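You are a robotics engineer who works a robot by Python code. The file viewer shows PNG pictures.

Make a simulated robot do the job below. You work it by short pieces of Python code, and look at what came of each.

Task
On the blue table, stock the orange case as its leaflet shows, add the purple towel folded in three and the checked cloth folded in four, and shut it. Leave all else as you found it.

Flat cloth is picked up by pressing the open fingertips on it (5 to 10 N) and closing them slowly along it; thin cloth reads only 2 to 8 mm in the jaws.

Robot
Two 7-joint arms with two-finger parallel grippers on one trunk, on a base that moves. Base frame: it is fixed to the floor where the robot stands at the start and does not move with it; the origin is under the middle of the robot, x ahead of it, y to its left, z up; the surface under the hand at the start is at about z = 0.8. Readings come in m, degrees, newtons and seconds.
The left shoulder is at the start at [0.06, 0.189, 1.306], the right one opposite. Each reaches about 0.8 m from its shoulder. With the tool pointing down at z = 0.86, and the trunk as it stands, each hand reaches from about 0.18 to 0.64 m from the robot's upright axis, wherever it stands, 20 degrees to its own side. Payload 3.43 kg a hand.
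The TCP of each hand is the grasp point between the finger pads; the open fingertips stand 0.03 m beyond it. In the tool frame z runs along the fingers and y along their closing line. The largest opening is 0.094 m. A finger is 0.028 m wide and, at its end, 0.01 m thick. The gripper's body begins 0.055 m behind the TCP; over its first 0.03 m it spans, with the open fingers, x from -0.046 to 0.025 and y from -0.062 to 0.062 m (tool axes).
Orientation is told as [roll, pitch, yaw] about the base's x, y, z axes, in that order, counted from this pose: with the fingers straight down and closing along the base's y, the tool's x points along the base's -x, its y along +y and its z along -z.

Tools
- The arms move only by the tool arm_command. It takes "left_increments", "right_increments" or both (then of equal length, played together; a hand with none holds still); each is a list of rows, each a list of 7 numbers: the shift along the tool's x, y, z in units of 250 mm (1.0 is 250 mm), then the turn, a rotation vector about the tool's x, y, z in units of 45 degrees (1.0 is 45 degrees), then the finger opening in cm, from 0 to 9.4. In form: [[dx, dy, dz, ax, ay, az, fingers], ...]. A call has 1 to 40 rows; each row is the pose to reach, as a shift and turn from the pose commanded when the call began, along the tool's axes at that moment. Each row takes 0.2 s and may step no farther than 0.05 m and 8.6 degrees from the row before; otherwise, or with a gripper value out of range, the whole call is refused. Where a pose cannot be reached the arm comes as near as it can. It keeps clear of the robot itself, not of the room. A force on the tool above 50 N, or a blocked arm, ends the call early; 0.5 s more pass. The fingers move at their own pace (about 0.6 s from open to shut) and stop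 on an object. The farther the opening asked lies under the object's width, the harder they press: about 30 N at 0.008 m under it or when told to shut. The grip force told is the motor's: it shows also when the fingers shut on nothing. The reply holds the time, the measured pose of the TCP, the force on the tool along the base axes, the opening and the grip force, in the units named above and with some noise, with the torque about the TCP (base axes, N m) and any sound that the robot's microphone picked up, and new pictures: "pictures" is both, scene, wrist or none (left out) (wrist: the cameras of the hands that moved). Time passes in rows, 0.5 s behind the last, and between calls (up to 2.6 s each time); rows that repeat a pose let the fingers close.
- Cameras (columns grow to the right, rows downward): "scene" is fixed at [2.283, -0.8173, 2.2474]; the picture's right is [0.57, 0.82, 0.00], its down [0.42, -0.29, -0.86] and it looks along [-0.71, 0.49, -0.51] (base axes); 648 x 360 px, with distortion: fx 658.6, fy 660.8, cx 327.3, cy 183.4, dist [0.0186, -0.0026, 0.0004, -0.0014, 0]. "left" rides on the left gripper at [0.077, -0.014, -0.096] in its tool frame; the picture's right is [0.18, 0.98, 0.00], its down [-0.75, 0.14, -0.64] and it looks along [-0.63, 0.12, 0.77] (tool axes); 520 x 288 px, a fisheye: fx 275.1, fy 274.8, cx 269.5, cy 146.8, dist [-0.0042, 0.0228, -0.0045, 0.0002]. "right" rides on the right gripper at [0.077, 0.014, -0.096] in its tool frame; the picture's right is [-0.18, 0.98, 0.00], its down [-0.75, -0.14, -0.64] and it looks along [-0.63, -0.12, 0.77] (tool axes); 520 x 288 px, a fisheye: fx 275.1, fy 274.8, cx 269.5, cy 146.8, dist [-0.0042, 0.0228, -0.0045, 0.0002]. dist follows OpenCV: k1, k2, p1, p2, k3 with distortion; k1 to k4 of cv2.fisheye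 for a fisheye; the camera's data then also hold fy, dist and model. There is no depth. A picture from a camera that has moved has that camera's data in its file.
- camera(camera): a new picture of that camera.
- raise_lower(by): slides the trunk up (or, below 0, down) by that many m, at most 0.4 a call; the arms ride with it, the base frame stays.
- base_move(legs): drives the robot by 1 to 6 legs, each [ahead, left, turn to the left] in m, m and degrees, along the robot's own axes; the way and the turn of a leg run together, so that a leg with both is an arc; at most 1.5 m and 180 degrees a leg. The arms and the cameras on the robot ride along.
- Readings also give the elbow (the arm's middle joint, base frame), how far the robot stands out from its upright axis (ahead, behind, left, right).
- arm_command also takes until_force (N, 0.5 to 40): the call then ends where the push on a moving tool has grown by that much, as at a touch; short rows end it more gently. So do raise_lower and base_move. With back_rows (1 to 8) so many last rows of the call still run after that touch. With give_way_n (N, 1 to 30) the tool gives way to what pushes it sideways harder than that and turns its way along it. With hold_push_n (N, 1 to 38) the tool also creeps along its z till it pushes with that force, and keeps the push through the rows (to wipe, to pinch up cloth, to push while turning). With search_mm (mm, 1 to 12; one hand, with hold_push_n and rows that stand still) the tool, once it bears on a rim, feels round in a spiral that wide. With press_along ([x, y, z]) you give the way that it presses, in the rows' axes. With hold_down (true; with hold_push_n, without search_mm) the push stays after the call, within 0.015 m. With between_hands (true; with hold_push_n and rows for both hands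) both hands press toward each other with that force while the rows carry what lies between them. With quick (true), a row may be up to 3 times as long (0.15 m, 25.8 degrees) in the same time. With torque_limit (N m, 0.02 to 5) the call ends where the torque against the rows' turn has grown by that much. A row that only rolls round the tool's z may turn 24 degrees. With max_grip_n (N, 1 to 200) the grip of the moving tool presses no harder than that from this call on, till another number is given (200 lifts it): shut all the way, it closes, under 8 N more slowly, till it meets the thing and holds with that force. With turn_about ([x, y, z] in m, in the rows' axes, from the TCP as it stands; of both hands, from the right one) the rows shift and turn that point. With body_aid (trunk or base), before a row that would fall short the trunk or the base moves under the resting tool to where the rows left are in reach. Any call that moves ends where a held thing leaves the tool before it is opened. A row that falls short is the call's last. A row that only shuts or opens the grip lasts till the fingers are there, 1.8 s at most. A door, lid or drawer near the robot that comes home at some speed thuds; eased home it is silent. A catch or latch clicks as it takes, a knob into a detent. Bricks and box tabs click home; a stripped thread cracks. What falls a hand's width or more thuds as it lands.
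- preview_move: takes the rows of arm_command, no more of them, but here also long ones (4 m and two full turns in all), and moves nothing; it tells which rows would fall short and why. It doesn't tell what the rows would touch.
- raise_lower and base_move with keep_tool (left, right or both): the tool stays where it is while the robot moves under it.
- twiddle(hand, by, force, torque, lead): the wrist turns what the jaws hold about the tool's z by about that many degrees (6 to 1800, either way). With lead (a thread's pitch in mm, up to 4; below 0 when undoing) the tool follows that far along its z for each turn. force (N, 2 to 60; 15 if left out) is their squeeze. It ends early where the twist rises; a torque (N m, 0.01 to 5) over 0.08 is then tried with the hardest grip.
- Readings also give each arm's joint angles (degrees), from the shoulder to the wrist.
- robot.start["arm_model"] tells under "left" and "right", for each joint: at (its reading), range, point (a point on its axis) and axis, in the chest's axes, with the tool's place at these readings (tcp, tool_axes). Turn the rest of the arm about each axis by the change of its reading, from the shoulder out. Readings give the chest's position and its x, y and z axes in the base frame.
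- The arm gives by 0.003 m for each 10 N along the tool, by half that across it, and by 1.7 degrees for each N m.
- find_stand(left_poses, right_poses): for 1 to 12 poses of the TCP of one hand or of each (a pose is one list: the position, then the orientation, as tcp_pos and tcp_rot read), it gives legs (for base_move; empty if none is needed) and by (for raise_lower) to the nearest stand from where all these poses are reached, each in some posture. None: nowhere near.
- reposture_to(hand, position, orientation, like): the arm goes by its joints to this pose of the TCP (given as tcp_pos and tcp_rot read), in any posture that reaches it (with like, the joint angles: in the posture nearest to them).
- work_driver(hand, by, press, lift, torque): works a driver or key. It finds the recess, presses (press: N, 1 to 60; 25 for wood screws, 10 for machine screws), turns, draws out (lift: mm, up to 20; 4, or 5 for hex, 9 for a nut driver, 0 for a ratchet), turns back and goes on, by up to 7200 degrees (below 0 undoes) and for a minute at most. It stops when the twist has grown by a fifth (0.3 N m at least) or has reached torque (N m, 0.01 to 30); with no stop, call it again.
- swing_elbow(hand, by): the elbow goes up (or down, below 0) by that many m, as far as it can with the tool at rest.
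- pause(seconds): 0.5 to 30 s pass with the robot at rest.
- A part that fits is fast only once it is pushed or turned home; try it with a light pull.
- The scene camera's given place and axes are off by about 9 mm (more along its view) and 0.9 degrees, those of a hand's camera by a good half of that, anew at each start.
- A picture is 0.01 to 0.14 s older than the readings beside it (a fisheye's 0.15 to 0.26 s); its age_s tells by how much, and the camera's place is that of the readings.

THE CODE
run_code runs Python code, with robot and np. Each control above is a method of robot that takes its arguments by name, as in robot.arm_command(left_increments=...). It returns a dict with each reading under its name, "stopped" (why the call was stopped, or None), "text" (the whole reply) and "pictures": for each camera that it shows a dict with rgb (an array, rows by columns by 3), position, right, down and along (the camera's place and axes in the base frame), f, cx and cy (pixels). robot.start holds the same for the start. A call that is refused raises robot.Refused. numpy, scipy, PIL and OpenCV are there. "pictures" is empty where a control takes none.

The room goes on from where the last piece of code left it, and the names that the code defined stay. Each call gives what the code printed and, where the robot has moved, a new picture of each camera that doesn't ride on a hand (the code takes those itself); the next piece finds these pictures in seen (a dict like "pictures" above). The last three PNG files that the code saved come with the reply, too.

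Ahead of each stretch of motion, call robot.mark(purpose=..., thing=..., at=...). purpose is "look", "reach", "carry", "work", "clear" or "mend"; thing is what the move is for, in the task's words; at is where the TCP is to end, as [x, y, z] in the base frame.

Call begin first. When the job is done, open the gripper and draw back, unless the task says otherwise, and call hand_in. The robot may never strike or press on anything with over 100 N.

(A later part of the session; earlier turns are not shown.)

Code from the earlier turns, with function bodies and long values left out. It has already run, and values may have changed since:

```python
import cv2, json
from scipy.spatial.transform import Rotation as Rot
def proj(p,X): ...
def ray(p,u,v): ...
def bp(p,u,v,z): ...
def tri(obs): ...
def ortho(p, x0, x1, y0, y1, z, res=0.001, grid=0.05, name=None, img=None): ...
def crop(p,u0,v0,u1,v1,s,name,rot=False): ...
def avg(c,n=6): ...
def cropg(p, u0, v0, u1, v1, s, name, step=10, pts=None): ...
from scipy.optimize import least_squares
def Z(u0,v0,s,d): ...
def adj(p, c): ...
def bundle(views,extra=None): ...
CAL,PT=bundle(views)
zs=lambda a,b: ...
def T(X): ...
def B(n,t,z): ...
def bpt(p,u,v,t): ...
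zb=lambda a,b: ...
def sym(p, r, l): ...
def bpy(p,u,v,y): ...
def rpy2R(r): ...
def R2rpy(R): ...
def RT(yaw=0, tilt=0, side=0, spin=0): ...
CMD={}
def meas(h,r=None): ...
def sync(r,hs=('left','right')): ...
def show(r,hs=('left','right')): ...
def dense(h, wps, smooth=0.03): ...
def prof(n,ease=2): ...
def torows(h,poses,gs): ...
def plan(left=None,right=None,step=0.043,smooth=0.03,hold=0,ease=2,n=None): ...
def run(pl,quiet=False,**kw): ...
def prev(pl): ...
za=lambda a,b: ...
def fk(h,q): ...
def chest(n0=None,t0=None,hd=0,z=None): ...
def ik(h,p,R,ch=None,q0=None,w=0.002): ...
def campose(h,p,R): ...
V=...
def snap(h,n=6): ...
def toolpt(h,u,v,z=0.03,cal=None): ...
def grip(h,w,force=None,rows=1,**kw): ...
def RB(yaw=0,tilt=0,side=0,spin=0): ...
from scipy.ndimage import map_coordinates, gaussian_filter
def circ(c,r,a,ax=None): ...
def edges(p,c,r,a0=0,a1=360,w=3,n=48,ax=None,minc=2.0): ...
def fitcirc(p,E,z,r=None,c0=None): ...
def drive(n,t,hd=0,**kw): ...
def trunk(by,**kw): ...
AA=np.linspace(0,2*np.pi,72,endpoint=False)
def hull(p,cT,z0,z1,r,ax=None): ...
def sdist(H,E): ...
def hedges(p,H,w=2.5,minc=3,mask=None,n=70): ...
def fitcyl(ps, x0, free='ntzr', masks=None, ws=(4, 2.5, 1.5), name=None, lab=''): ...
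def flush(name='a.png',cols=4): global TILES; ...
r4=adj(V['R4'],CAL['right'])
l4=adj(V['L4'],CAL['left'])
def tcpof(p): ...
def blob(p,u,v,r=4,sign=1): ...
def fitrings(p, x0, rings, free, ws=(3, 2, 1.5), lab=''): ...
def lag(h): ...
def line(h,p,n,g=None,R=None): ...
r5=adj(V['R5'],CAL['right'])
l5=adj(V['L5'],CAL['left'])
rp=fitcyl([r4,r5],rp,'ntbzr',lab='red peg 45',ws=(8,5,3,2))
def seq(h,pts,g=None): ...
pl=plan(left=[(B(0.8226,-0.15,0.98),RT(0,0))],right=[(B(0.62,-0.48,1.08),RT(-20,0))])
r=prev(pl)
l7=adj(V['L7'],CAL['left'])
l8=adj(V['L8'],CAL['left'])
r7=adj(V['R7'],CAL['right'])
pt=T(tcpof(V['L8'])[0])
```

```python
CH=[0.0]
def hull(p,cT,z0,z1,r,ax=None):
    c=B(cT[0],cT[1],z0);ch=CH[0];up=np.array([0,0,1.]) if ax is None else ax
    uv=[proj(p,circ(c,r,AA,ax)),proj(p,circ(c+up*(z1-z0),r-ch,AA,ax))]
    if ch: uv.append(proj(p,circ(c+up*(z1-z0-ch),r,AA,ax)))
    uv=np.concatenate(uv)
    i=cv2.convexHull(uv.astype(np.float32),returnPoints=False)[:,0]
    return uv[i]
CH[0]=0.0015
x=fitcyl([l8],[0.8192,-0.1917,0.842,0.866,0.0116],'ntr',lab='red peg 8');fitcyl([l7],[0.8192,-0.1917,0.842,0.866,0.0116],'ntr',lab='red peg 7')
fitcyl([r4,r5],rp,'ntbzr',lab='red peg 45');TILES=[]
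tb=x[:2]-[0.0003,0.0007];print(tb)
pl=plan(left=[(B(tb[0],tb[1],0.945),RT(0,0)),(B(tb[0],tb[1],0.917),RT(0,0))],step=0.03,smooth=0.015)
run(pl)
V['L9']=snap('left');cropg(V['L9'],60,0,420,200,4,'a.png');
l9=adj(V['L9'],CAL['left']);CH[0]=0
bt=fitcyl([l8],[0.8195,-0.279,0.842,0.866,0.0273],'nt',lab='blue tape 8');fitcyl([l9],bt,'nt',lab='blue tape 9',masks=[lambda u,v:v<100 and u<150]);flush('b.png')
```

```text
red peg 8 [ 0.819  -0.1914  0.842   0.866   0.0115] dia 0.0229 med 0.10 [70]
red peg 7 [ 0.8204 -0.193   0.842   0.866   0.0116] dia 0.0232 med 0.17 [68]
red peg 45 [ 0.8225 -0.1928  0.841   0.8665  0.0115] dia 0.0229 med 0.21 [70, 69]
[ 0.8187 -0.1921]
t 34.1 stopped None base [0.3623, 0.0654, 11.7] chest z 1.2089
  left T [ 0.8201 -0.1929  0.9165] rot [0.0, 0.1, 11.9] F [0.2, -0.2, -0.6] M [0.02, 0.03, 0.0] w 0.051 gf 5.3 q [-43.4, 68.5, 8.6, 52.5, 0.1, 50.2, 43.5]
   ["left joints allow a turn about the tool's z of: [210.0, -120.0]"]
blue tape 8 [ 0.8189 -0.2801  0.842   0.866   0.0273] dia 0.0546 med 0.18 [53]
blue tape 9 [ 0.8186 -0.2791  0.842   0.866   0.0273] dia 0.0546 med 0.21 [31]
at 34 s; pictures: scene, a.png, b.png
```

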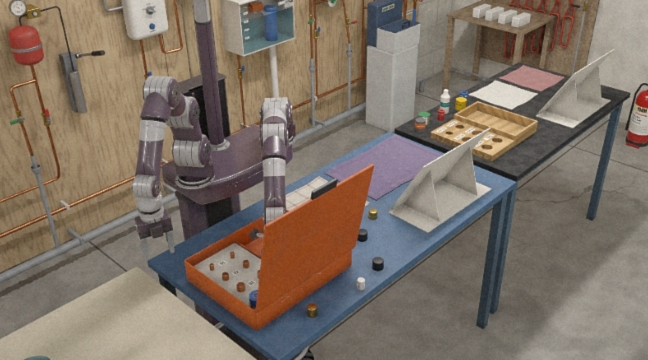

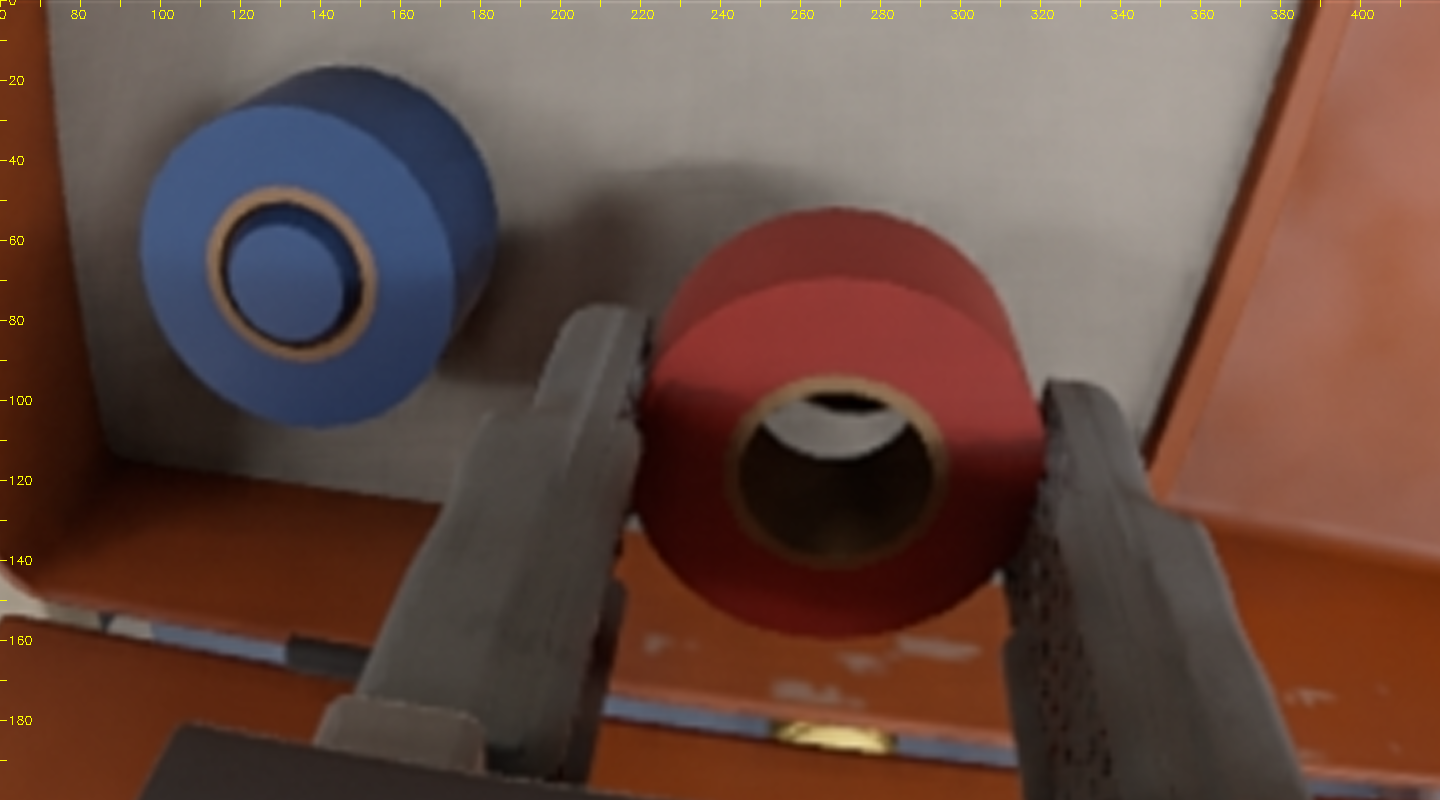

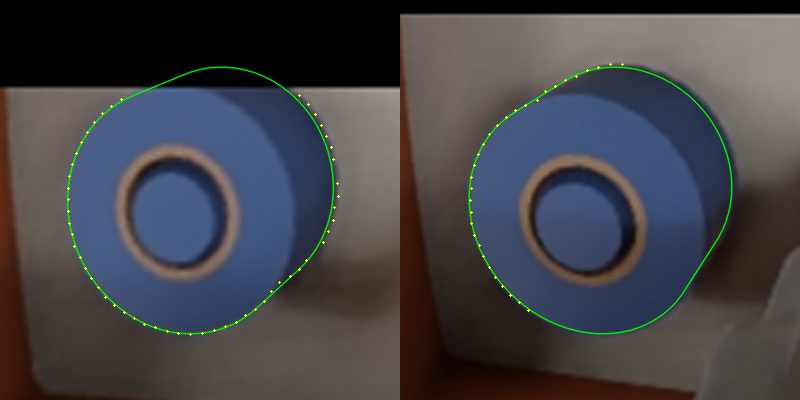

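```python
print(T(bp(l9,60+850/4,410/4,0.866)),T(bp(l9,60+835/4,459/4,0.9165-0.043)))
c=T(CMD['left'][0])+[-0.0016,0.0016,0]
robot.mark(purpose='work',thing='red tape',at=list(B(c[0],c[1],0.885)))
r=run(seq('left',[B(c[0],c[1],z) for z in [0.915]+list(np.arange(0.911,0.876,-0.0045))]),until_force=6)
V['L10']=snap('left');cropg(V['L10'],60,0,420,200,4,'a.png');
```

```text
[ 0.8287 -0.1882  0.866 ] [ 0.8333 -0.1897  0.8735]
t 36.4 stopped stopped in row 9 (left hand): the force on the tool changed by as much as was asked; the commanded pose now lies on the row's line, as far along as the tool got base [0.3623, 0.0654, 11.7] chest z 1.2088
  left T [ 0.8179 -0.1918  0.8876] rot [0.0, 0.1, 11.9] F [-0.7, -0.6, -1.0] M [0.0, 0.01, 0.0] w 0.052 gf 7.6 q [-43.5, 72.2, 9.0, 50.4, 0.2, 48.3, 43.6]
   ["left joints allow a turn about the tool's z of: [210.0, -130.0]", "stopped in row 9 (left hand): the force on the tool changed by as much as was asked; the commanded pose now lies on the row's line, as far along as the tool got"]
at 36 s; pictures: scene, a.png
```

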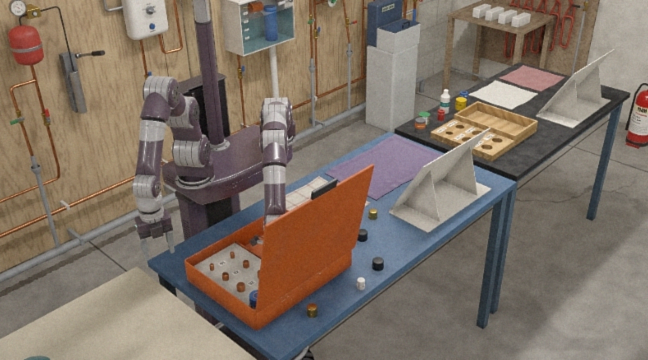

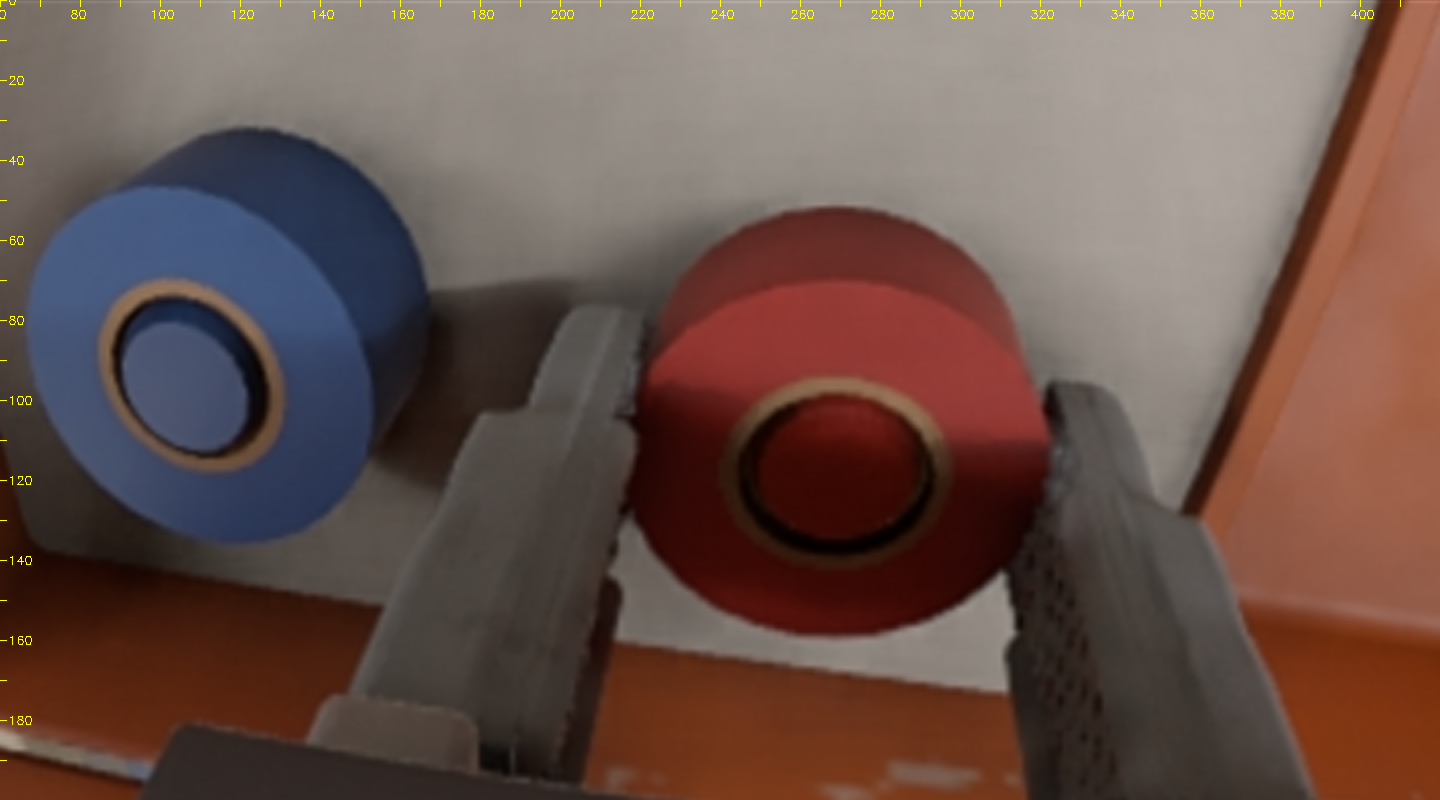

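```python
CH[0]=0.001
l3=adj(V['L3'],CAL['left']);l1=adj(V['L1'],CAL['left'])
k1=fitcyl([l7],[0.805,0.239,0.80,0.833,0.02],'ntzr',lab='k1',ws=(6,4,2))
b1=fitcyl([l7],[0.745,0.37,0.80,0.833,0.016],'ntzr',lab='b1',ws=(6,4,2))
k2=fitcyl([l4],[0.952,0.153,*k1[2:]],'nt',lab='k2',ws=(6,4,2),masks=[lambda u,v:u<143 or (v<82 and u<173)])
w2=fitcyl([l4],[0.976,0.034,0.8,0.833,0.013],'ntzr',lab='w2',ws=(8,6,4,2))
fitcyl([l5],w2,'nt',lab='w2 l5',ws=(8,6,4,2))
CH[0]=0.0015
p28L=fitcyl([r7],[0.742,-0.1927,0.842,0.862,0.014],'ntzr',lab='28L',ws=(6,4,2))
p28R=fitcyl([r7],[0.742,-0.28,0.842,0.862,0.014],'ntzr',lab='28R',ws=(6,4,2))
CH[0]=0;fitcyl([r7],[0.8226,-0.28,0.842,0.866,0.0273],'nt',lab='blue r7',masks=[lambda u,v:u<320])
flush('a.png')
cropg(V['L7'],380,30,520,100,10,'b.png');cropg(V['L4'],20,60,190,130,9,'c.png');
```

```text
k1 [0.8015 0.2366 0.8    0.8311 0.0197] dia 0.0394 med 0.15 [70]
b1 [0.7429 0.3652 0.8    0.8316 0.0164] dia 0.0328 med 0.19 [64]
k2 [0.9481 0.152  0.8    0.8311 0.0197] dia 0.0394 med 0.19 [42]
w2 [0.9722 0.0366 0.8    0.832  0.0128] dia 0.0256 med 0.26 [67]
w2 l5 [0.9732 0.0336 0.8    0.832  0.0128] dia 0.0256 med 0.36 [37]
28L [ 0.7391 -0.1926  0.842   0.8623  0.0137] dia 0.0273 med 0.10 [70]
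28R [ 0.739  -0.28    0.842   0.8626  0.0135] dia 0.0270 med 0.10 [70]
blue r7 [ 0.8228 -0.2797  0.842   0.866   0.0273] dia 0.0546 med 0.10 [54]
at 36 s; pictures: a.png, b.png, c.png
```

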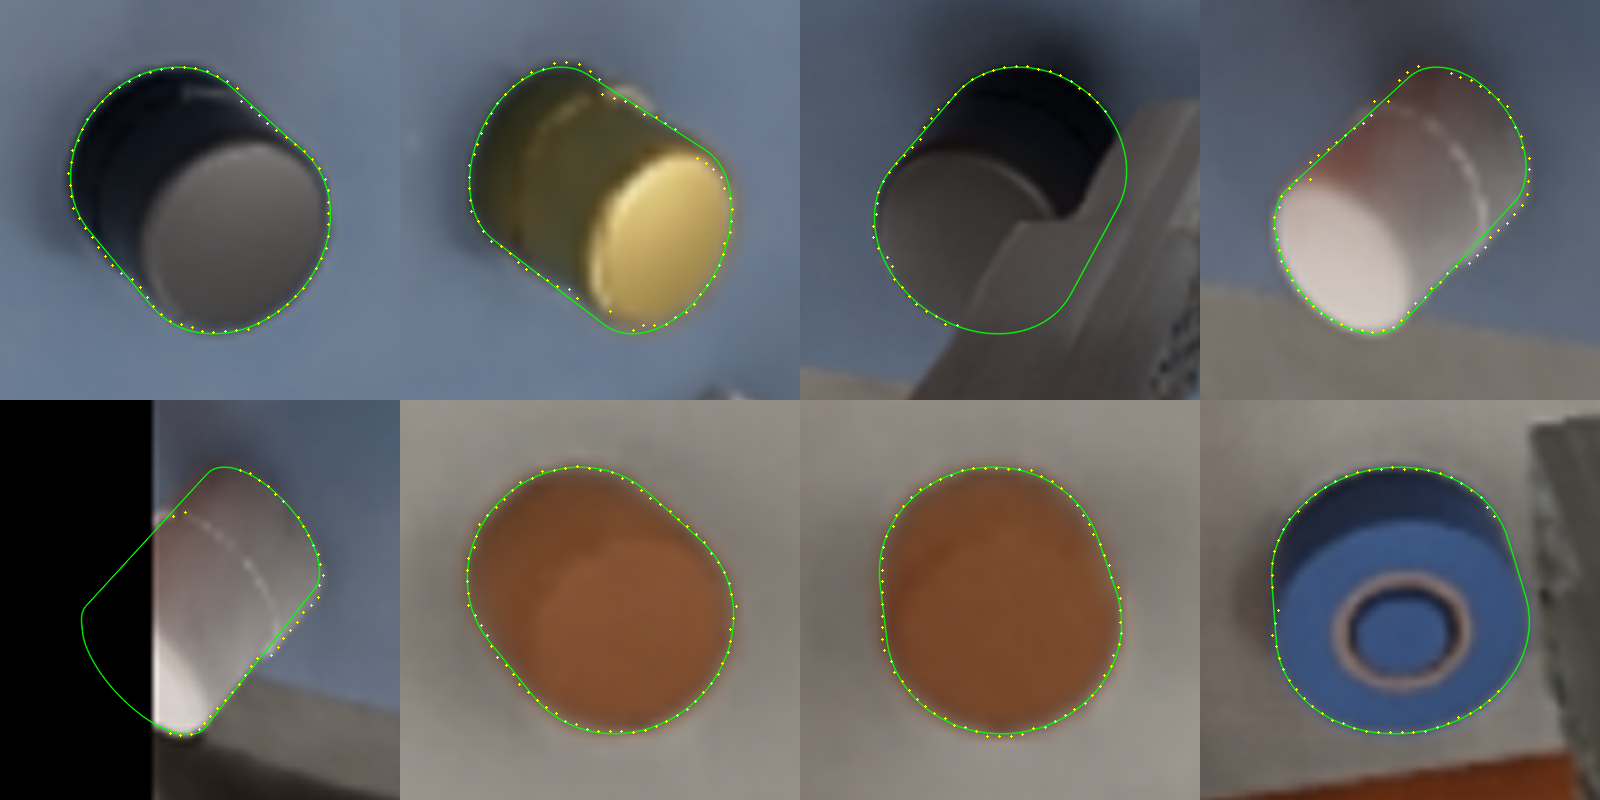

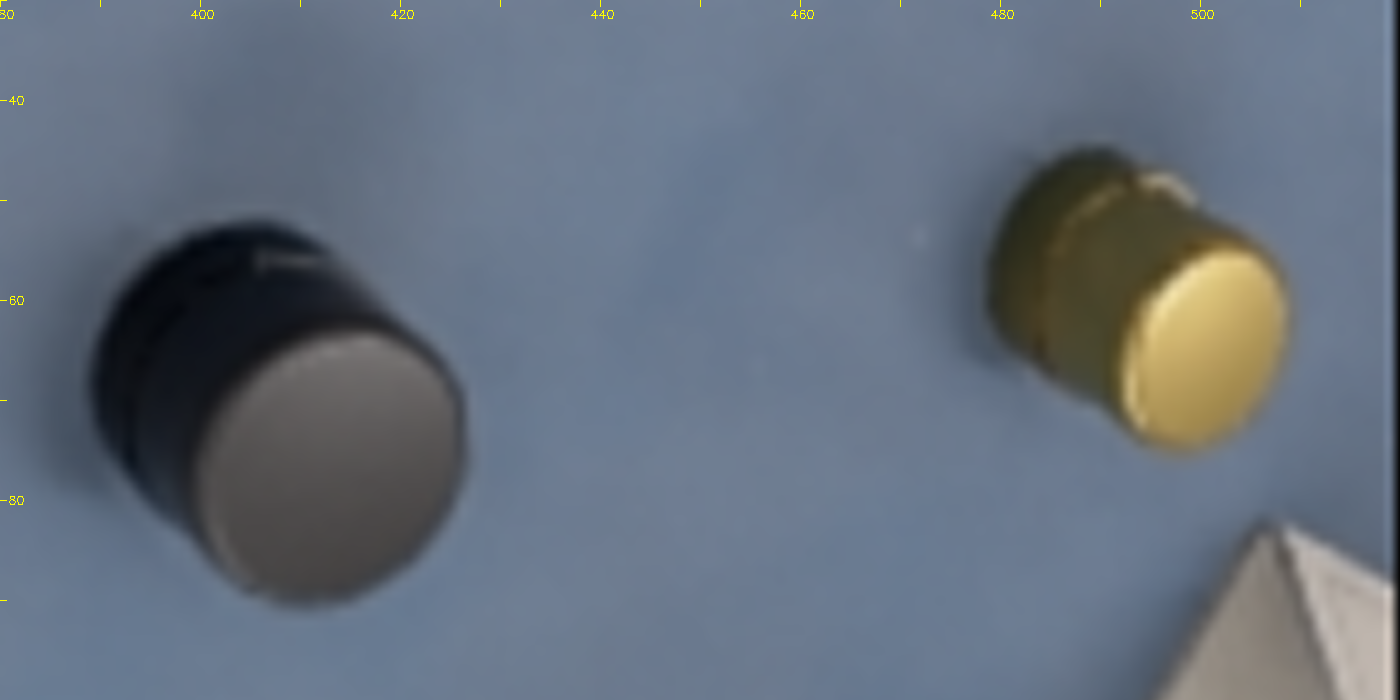

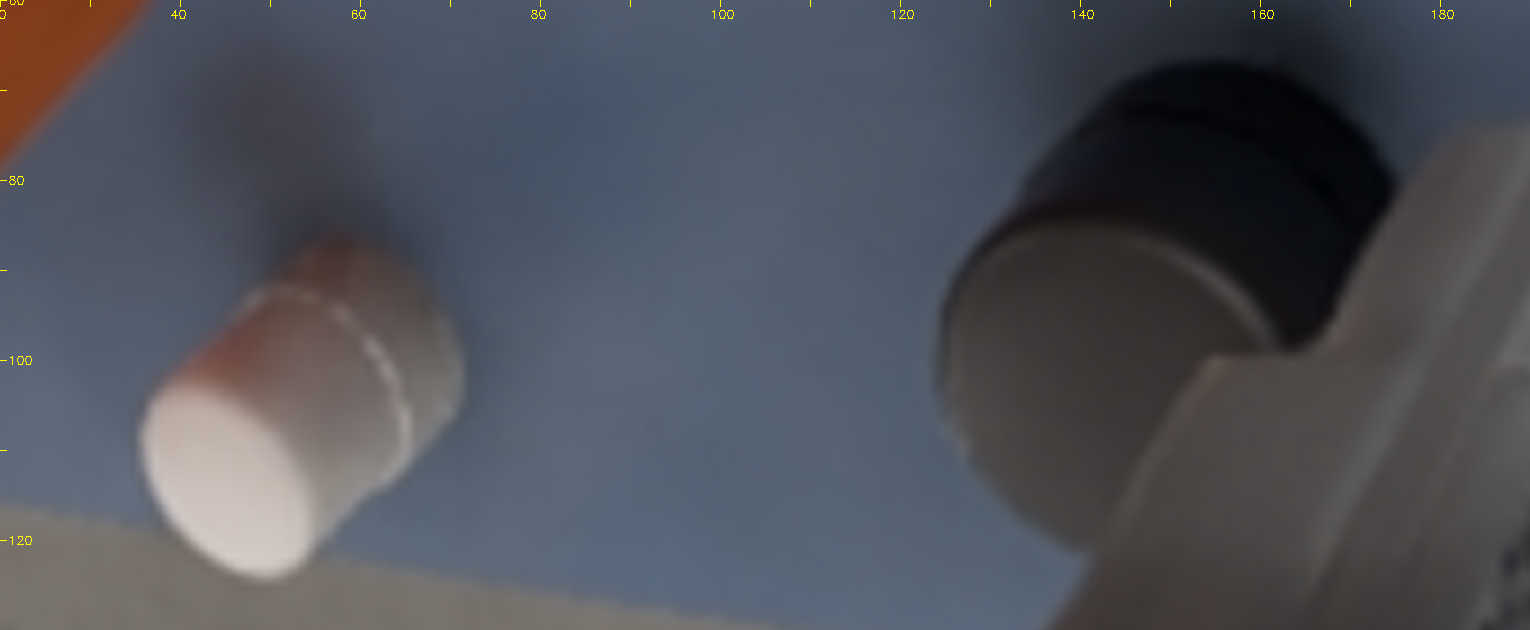

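```python
ZT=0.800
def capgrasp(c,R,hc=0.023,d=0.021): return B(c[0],c[1],ZT+hc)-d*R[:,2]
UP=np.array([0,0,1.])
c=T(CMD['left'][0])
robot.mark(purpose='clear',thing='red tape',at=list(B(c[0],c[1],0.95)))
run(seq('left',[B(c[0],c[1],0.8855)],6.2))
Rk=RT(-10,15);pg=capgrasp(k1,Rk)
robot.mark(purpose='reach',thing='black cap',at=list(pg))
pl=plan(left=[(B(c[0],c[1],0.955),None),(B(0.79,0.08,0.985),RT(-5,8)),(pg+0.065*UP,Rk,6.0)],smooth=0.04)
r=prev(pl);assert 'every row' in r['text']
run(pl)
V['L11']=snap('left');l11=adj(V['L11'],CAL['left']);cropg(V['L11'],0,0,520,288,3,'b.png')
def hull(p,cT,z0,z1,r,ax=None):
    c=B(cT[0],cT[1],z0);ch=CH[0];up=np.array([0,0,1.]) if ax is None else ax
    if ch=='cap': prof_=[(0,r+0.001),(0.011,r+0.001),(z1-z0-0.001,r),(z1-z0,r-0.001)]
    else: prof_=[(0,r),(z1-z0-ch,r),(z1-z0,r-ch)]
    uv=np.concatenate([proj(p,circ(c+up*h,rr,AA,ax)) for h,rr in prof_])
    i=cv2.convexHull(uv.astype(np.float32),returnPoints=False)[:,0]
    return uv[i]
CH[0]='cap'
k1=fitcyl([l11],[k1[0],k1[1],0.8,0.832,0.019],'ntzr',lab='k1',ws=(8,5,3,2))
fitcyl([l11,l7],k1,'ntbzr',lab='k1 two')
flush()
```

```text
t 37.2 stopped None base [0.3623, 0.0654, 11.7] chest z 1.2089
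  left T [ 0.8182 -0.1912  0.8862] rot [0.0, 0.1, 11.9] F [0.3, -0.1, 0.0] M [0.0, 0.04, -0.01] w 0.0619 gf 0.0 q [-43.5, 72.4, 9.0, 50.3, 0.2, 48.3, 43.5]
   ["left joints allow a turn about the tool's z of: [210.0, -130.0]"]
15 rows: every row is in reach
t 41.4 stopped None base [0.3623, 0.0654, 11.7] chest z 1.209
  left T [0.7973 0.2377 0.9092] rot [0.0, -14.8, 1.6] F [0.3, 0.1, -0.2] M [-0.01, 0.03, 0.0] w 0.059 gf 0.2 q [11.8, 10.6, 74.4, 72.6, 33.1, 10.2, -53.9]
   ["left joints allow a turn about the tool's z of: [130.0, -340.0]"]
k1 [0.8006 0.2378 0.8    0.8317 0.0192] dia 0.0384 med 0.19 [69]
k1 two [0.8017 0.2378 0.7986 0.8299 0.0195] dia 0.0390 med 0.19 [66, 67]
at 41 s; pictures: scene, b.png, a.png
```

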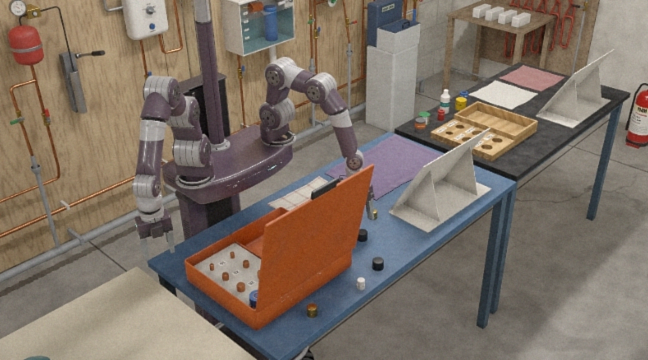

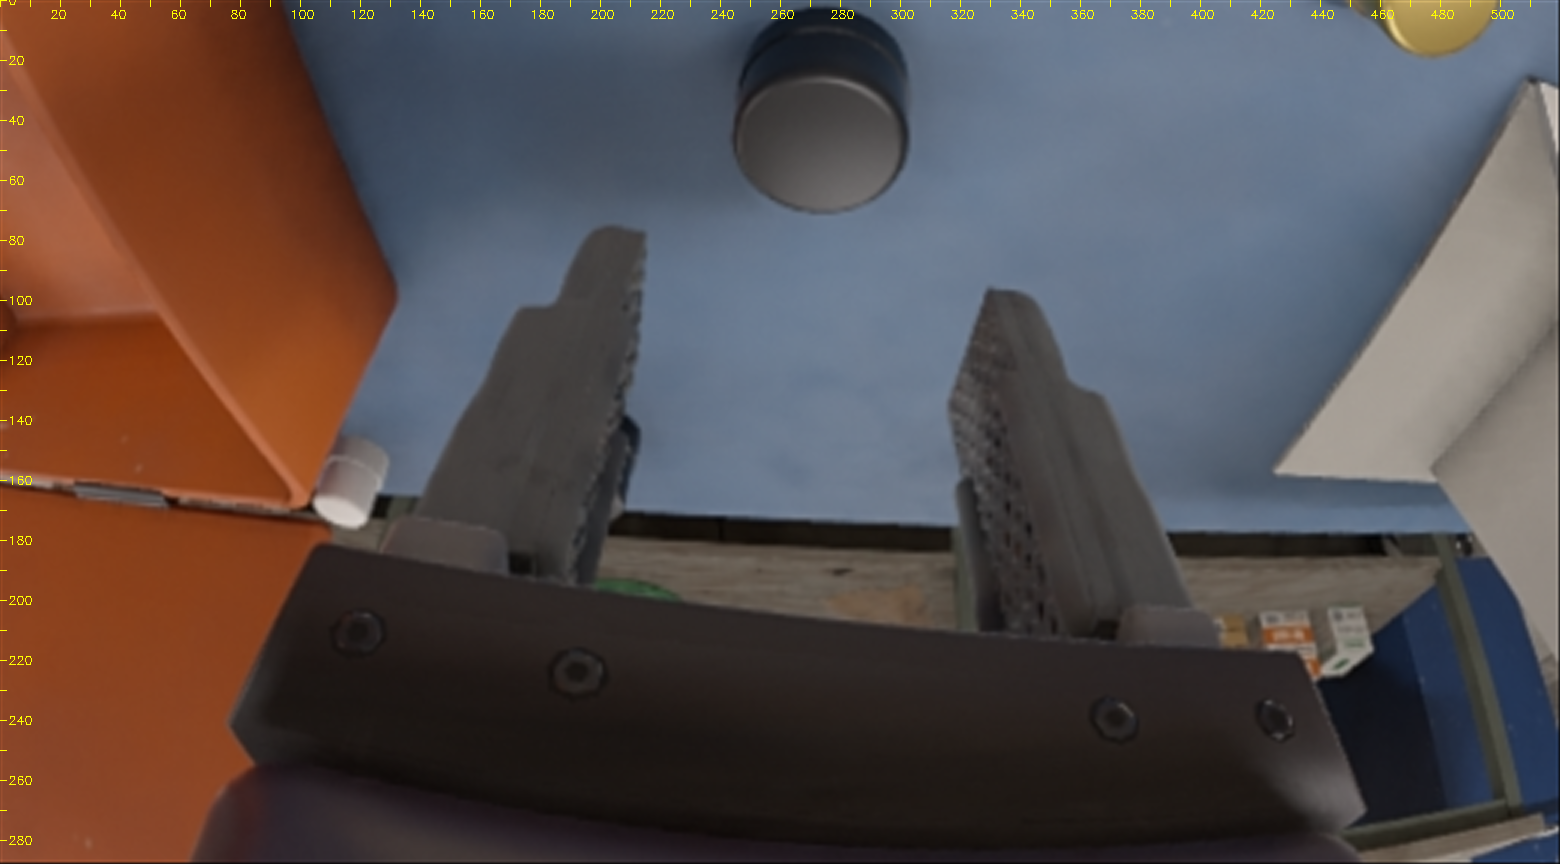

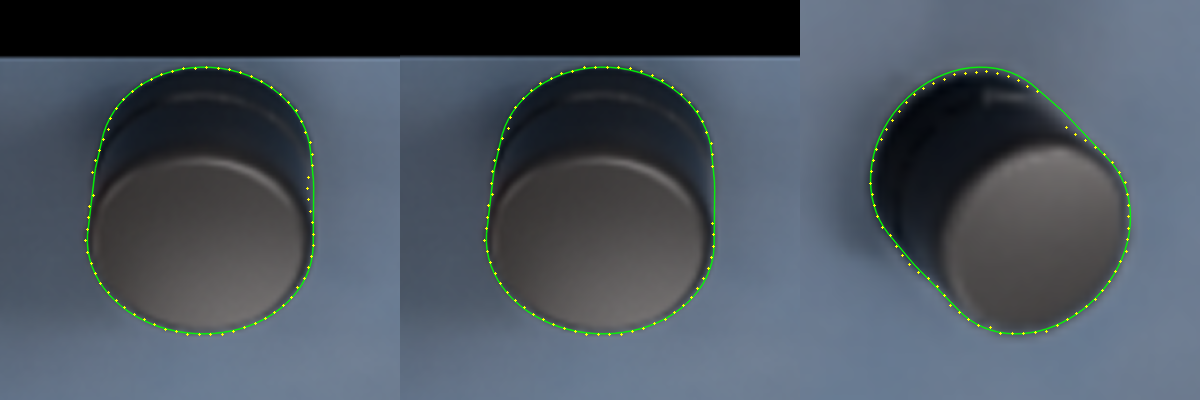

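```python
pg=capgrasp(k1,Rk)
e=lag('left');e[2]=0
pl=plan(left=[(pg+0.03*UP+e,Rk,5.8),(pg+e,Rk,5.6)],step=0.03,smooth=0.01)
run(pl)
V['L12']=snap('left');l12=adj(V['L12'],CAL['left'])
x=fitcyl([l12],k1,'nt',lab='k1 at grasp',ws=(6,3,2));fitcyl([l11,l12],k1,'ntbzr',lab='k1 two')
grip('left',0,force=20)
V['L13']=snap('left');l13=adj(V['L13'],CAL['left']);cropg(V['L13'],170,20,380,170,6,'b.png')
x=fitcyl([l13],k1,'nt',lab='k1 held',ws=(6,3,2));flush()
```

```text
t 42.6 stopped None base [0.3623, 0.0654, 11.7] chest z 1.209
  left T [0.7951 0.2395 0.8436] rot [0.4, -15.0, 1.4] F [0.0, -0.3, 0.1] M [0.03, 0.01, 0.0] w 0.0559 gf 0.0 q [12.0, 19.0, 86.5, 54.0, 40.0, 8.3, -61.3]
   ["left joints allow a turn about the tool's z of: [120.0, -350.0]"]
k1 at grasp [0.7983 0.2392 0.8    0.8317 0.0192] dia 0.0384 med 0.33 [49]
k1 two [0.8048 0.2381 0.7912 0.8263 0.0195] dia 0.0390 med 0.32 [58, 46]
t 43.8 stopped None base [0.3623, 0.0654, 11.7] chest z 1.209
  left T [0.7944 0.2391 0.8444] rot [0.4, -15.0, 1.4] F [-0.4, 0.2, 2.4] M [0.03, 0.09, 0.0] w 0.0387 gf 18.4 q [12.0, 18.7, 86.7, 54.1, 40.0, 8.2, -61.2]
   ["left joints allow a turn about the tool's z of: [120.0, -350.0]"]
k1 held [0.8002 0.2396 0.8    0.8317 0.0192] dia 0.0384 med 0.42 [61]
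at 44 s; pictures: scene, b.png, a.png
```

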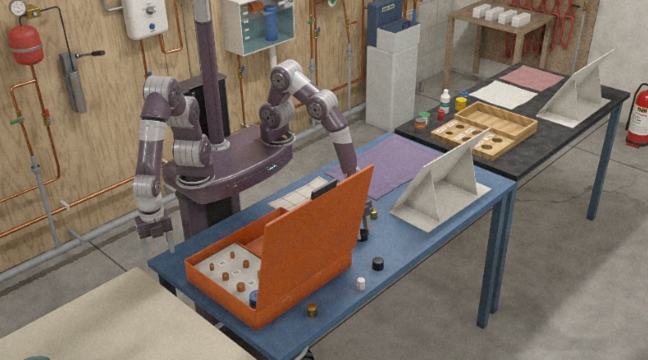

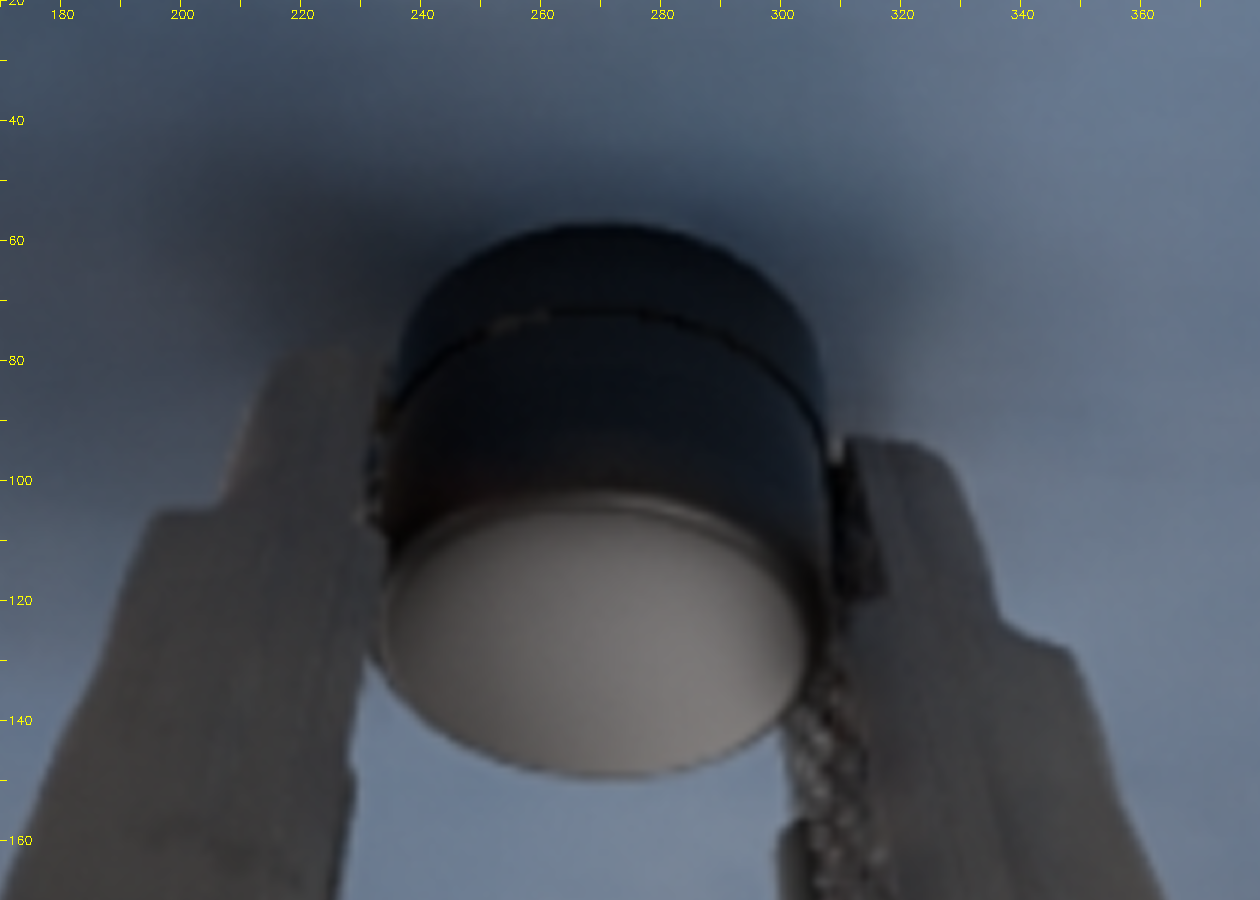

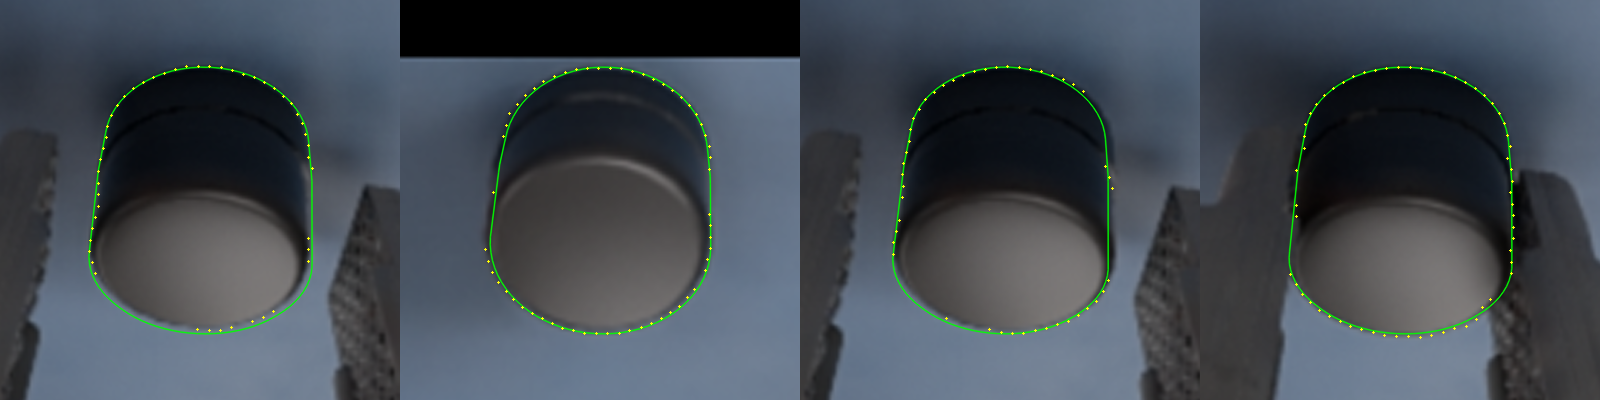

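```python
def fitcap(p,c0,ax0,r,H=0.032,free=[0,1,3,4],ws=(5,3,2,1.5),hc=0.011,lab='',zfun=None):
    # c0 bottom centre (world), ax0 axis; params: dx,dy,dz (mm, world), two tilts (deg) about world x,y ; dH ; dr
    c0=np.array(c0,float);ax0=np.array(ax0,float);x=np.zeros(7)
    def model(x):
        ax=Rot.from_rotvec(np.radians([x[3],x[4],0])).apply(ax0);c=c0+x[:3]*1e-3
        return c,ax,H+x[5]*1e-3,r+x[6]*1e-3
    def curves(x):
        c,ax,Hh,rr=model(x);v=p['position']-c;e1=v-ax*(v@ax);e1/=np.linalg.norm(e1);e2=np.cross(ax,e1);out=[]
        for h,rad,a0,a1 in [(0,rr+0.001,-65,65),(Hh-0.0003,rr-0.0007,115,245)]:
            a=np.radians(np.linspace(a0,a1,40));out.append(proj(p,c+ax*h+rad*(np.cos(a)[:,None]*e1+np.sin(a)[:,None]*e2)))
        al=np.arccos((rr+0.001)/np.linalg.norm(v-ax*(v@ax)))
        for sg in (1,-1):
            out.append(proj(p,c+np.linspace(0.002,0.009,6)[:,None]*ax+(rr+0.001)*(np.cos(al)*e1+sg*np.sin(al)*e2)))
        return out
    im=gaussian_filter(np.log(p['rgb'].astype(float)+15),(0.5,0.5,0))
    for w in ws:
        Es=[];Ns=[];Is=[]
        for uv in curves(x):
            d=np.gradient(uv,axis=0);d/=np.linalg.norm(d,axis=1)[:,None];d=np.stack([d[:,1],-d[:,0]],1);ss=np.arange(-w,w+.01,0.1)
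            E=[];I=[]
            for i,(u,dd) in enumerate(zip(uv,d)):
                pts=u+ss[:,None]*dd
                v=np.stack([map_coordinates(np.exp(im[...,k]),[pts[:,1],pts[:,0]],order=1,mode='nearest') for k in range(3)],1)
                g=np.linalg.norm(gaussian_filter(np.gradient(v,axis=0),(4,0)),axis=1)*10;j=g.argmax()
                if 2<j<len(ss)-3 and g[j]>3:E.append(pts[j]);I.append(i)
            Es.append(np.array(E).reshape(-1,2));Is.append(np.array(I,int));Ns.append(d[Is[-1]])
        def f(y):
            xx=x.copy();xx[free]=y
            return np.r_[np.concatenate([((uv[I]-E)*N).sum(1) for uv,E,N,I in zip(curves(xx),Es,Ns,Is)]),y*0.02]
        s=least_squares(f,x[free],loss='cauchy',f_scale=0.3);x[free]=s.x
    c,ax,Hh,rr=model(x)
    print(lab,'bottom',T(c),'axis(deg n,t)',np.degrees(T(ax)[:2]).round(1),'H %.4f r %.4f med %.2f'%(Hh,rr,np.median(np.abs(s.fun))),[len(E) for E in Es])
    C=np.concatenate(curves(x));cc=(C.min(0)+C.max(0))/2;sc=200/(np.ptp(C,axis=0).max()*0.7)
    t=cv2.warpAffine((255*(p['rgb']/255.)**0.6).astype(np.uint8),np.array([[sc,0,200-cc[0]*sc],[0,sc,200-cc[1]*sc]]),(400,400),flags=cv2.INTER_CUBIC)
    extra=[proj(p,circ(c+ax*hc,rr+0.0005,AA,ax)),proj(p,circ(c+ax*Hh,rr-0.001,AA,ax))]
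    for uv in curves(x)+extra: cv2.polylines(t,[np.round(((uv-cc)*sc+200)*16).astype(np.int32)],False,(0,255,0),1,cv2.LINE_AA,4)
    for e in np.concatenate(Es): cv2.circle(t,tuple(int(a) for a in np.round((e-cc)*sc+200)),1,(255,255,0),-1)
    TILES.append(t);return c,ax,Hh,rr
c11=fitcap(l11,B(0.8006,0.2378,ZT),UP,0.0192,free=[0,1,5,6],lab='l11')
c12=fitcap(l12,B(0.7983,0.2392,ZT),UP,0.0192,free=[0,1,5,6],lab='l12')
c13=fitcap(l13,c12[0],UP,c12[3],c12[2],free=[0,1,3,4],lab='l13',ws=(8,5,3,2))
c13=fitcap(l13,c13[0],c13[1],c12[3],c12[2],free=[0,1,2,3,4],lab='l13')
flush()
```

```text
l11 bottom [0.8008 0.2379 0.8   ] axis(deg n,t) [0. 0.] H 0.0315 r 0.0194 med 0.10 [40, 40, 6, 4]
l12 bottom [0.7979 0.2392 0.8   ] axis(deg n,t) [0. 0.] H 0.0311 r 0.0189 med 0.11 [40, 40, 6, 5]
l13 bottom [0.799  0.2397 0.8   ] axis(deg n,t) [3.6 0. ] H 0.0311 r 0.0189 med 0.13 [40, 9, 3, 5]
l13 bottom [0.7976 0.2396 0.8034] axis(deg n,t) [-0.6  1. ] H 0.0311 r 0.0189 med 0.12 [40, 37, 1, 4]
at 44 s; pictures: a.png
```

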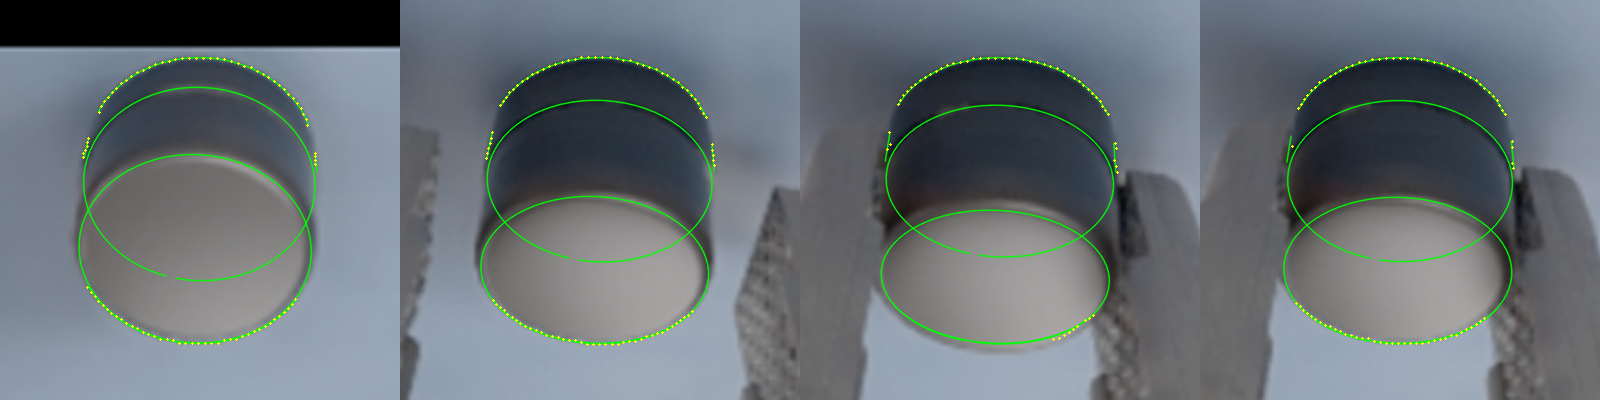

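```python
c13=fitcap(l13,c13[0]+[0.002,0,-0.0034],UP,0.0193,0.032,free=[0,1,5,6],lab='l13');TILES=[]
def inhand(pic,c,ax):
    p,R=tcpof(pic);return R.T@(c-p),R.T@ax
HO,HA=inhand(V['L13'],c13[0],c13[1]);print(HO,HA)
def tcp_for(cT,z,R): return B(cT[0],cT[1],z)-R@HO
def levelR(R):
    # smallest turn that makes the held cap upright
    a=R@HA;v=np.cross(a,UP);return Rot.from_rotvec(v/max(np.linalg.norm(v),1e-9)*np.arcsin(np.linalg.norm(v))).as_matrix()@R
peg=np.array([0.7365,-0.279])
Rp=levelR(RT(-50,15));print(R2rpy(Rp))
for z in [0.93,0.92,0.866,0.842]:
    p=tcp_for(peg,z,Rp);print(z,T(p),ik('left',p,Rp)[:2],proj(campose('left',p,Rp),[B(*peg,0.862),B(*peg,0.842),B(peg[0],-0.192,0.852),B(0.66,-0.279,0.852),B(0.66,-0.192,0.852)]).round().tolist())
```

```text
l13 bottom [0.8002 0.2397 0.8   ] axis(deg n,t) [0. 0.] H 0.0325 r 0.0192 med 0.18 [40, 38, 3, 4]
[0.0062 0.001  0.0444] [-0.2595  0.0082 -0.9657]
[  0.4876 -15.0433 -38.4825]
0.93 [ 0.7318 -0.2756  0.9745] (array([-57.0361,  37.0157,  54.282 ,  33.3268,  -3.4502,  40.4966,   9.2453]), np.float64(0.0003173580783893872)) [[276.0, 26.0], [277.0, 14.0], [374.0, -39.0], [206.0, -50.0], [309.0, -131.0]]
0.92 [ 0.7318 -0.2756  0.9645] (array([-57.0365,  38.3951,  54.2713,  32.8848,  -3.5174,  39.5715,   9.3334]), np.float64(0.00032234910464406385)) [[276.0, 32.0], [276.0, 20.0], [378.0, -35.0], [202.0, -46.0], [310.0, -132.0]]
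0.866 [ 0.7318 -0.2756  0.9105] (array([-57.0386,  46.9628,  53.0186,  30.0285,  -3.8961,  35.1221,   9.8114]), np.float64(0.0003525583904653109)) [[274.0, 80.0], [275.0, 60.0], [405.0, -3.0], [177.0, -18.0], [322.0, -137.0]]
0.842 [ 0.7318 -0.2756  0.8865] (array([-57.0396,  51.3811,  51.7358,  28.56  ,  -4.0662,  33.4593,  10.0181]), np.float64(0.0003680302090705387)) [[272.0, 110.0], [273.0, 85.0], [423.0, 19.0], [160.0, 2.0], [331.0, -140.0]]
at 44 s; pictures: none, as the robot has not moved
```

```python
robot.mark(purpose='carry',thing='black cap',at=list(tcp_for(peg,0.842,Rp)))
p0=CMD['left'][0];ph=tcp_for(peg,0.922,Rp)
pl=plan(left=[(p0+0.11*UP,None),(B(0.76,0.08,0.975),RT(-22,15)),(ph,Rp)],smooth=0.04,hold=1)
r=prev(pl);assert 'every row' in r['text']
run(pl)
V['L14']=snap('left');l14=adj(V['L14'],CAL['left']);cropg(V['L14'],0,0,520,288,3,'b.png')
CH[0]=0.0015
x=fitcyl([l14],[*peg,0.842,0.8625,0.0136],'nt',lab='28R',ws=(8,5,3,2),masks=[lambda u,v:v<53]);fitcyl([l14],x,'ntzr',lab='28R')
p,R=tcpof(V['L14']);c=fitcap(l14,p+R@HO,R@HA,c13[3],c13[2],free=[0,1,3,4],lab='held');print(inhand(V['L14'],c[0],c[1]),HO,HA)
flush()
```

```text
18 rows: every row is in reach
t 48.2 stopped None base [0.3623, 0.0654, 11.7] chest z 1.212
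  left T [ 0.7317 -0.2757  0.9657] rot [0.7, -14.7, -38.5] F [0.2, -0.2, -0.2] M [0.03, 0.01, -0.01] w 0.0387 gf 17.2 q [-57.1, 43.3, 37.0, 51.7, -4.4, 33.4, 10.4]
   ["left joints allow a turn about the tool's z of: [180.0, -160.0]"]
28R [ 0.7363 -0.2818  0.842   0.8625  0.0136] dia 0.0272 med 0.39 [67]
28R [ 0.7364 -0.2821  0.842   0.8629  0.0139] dia 0.0278 med 0.10 [69]
held bottom [ 0.7366 -0.2784  0.9214] axis(deg n,t) [-1.1 -1.3] H 0.0325 r 0.0192 med 0.15 [39, 36, 5, 4]
(array([0.0062, 0.0011, 0.0444]), array([-0.2587, -0.0152, -0.9658])) [0.0062 0.001  0.0444] [-0.2595  0.0082 -0.9657]
at 48 s; pictures: scene, b.png, a.png
```

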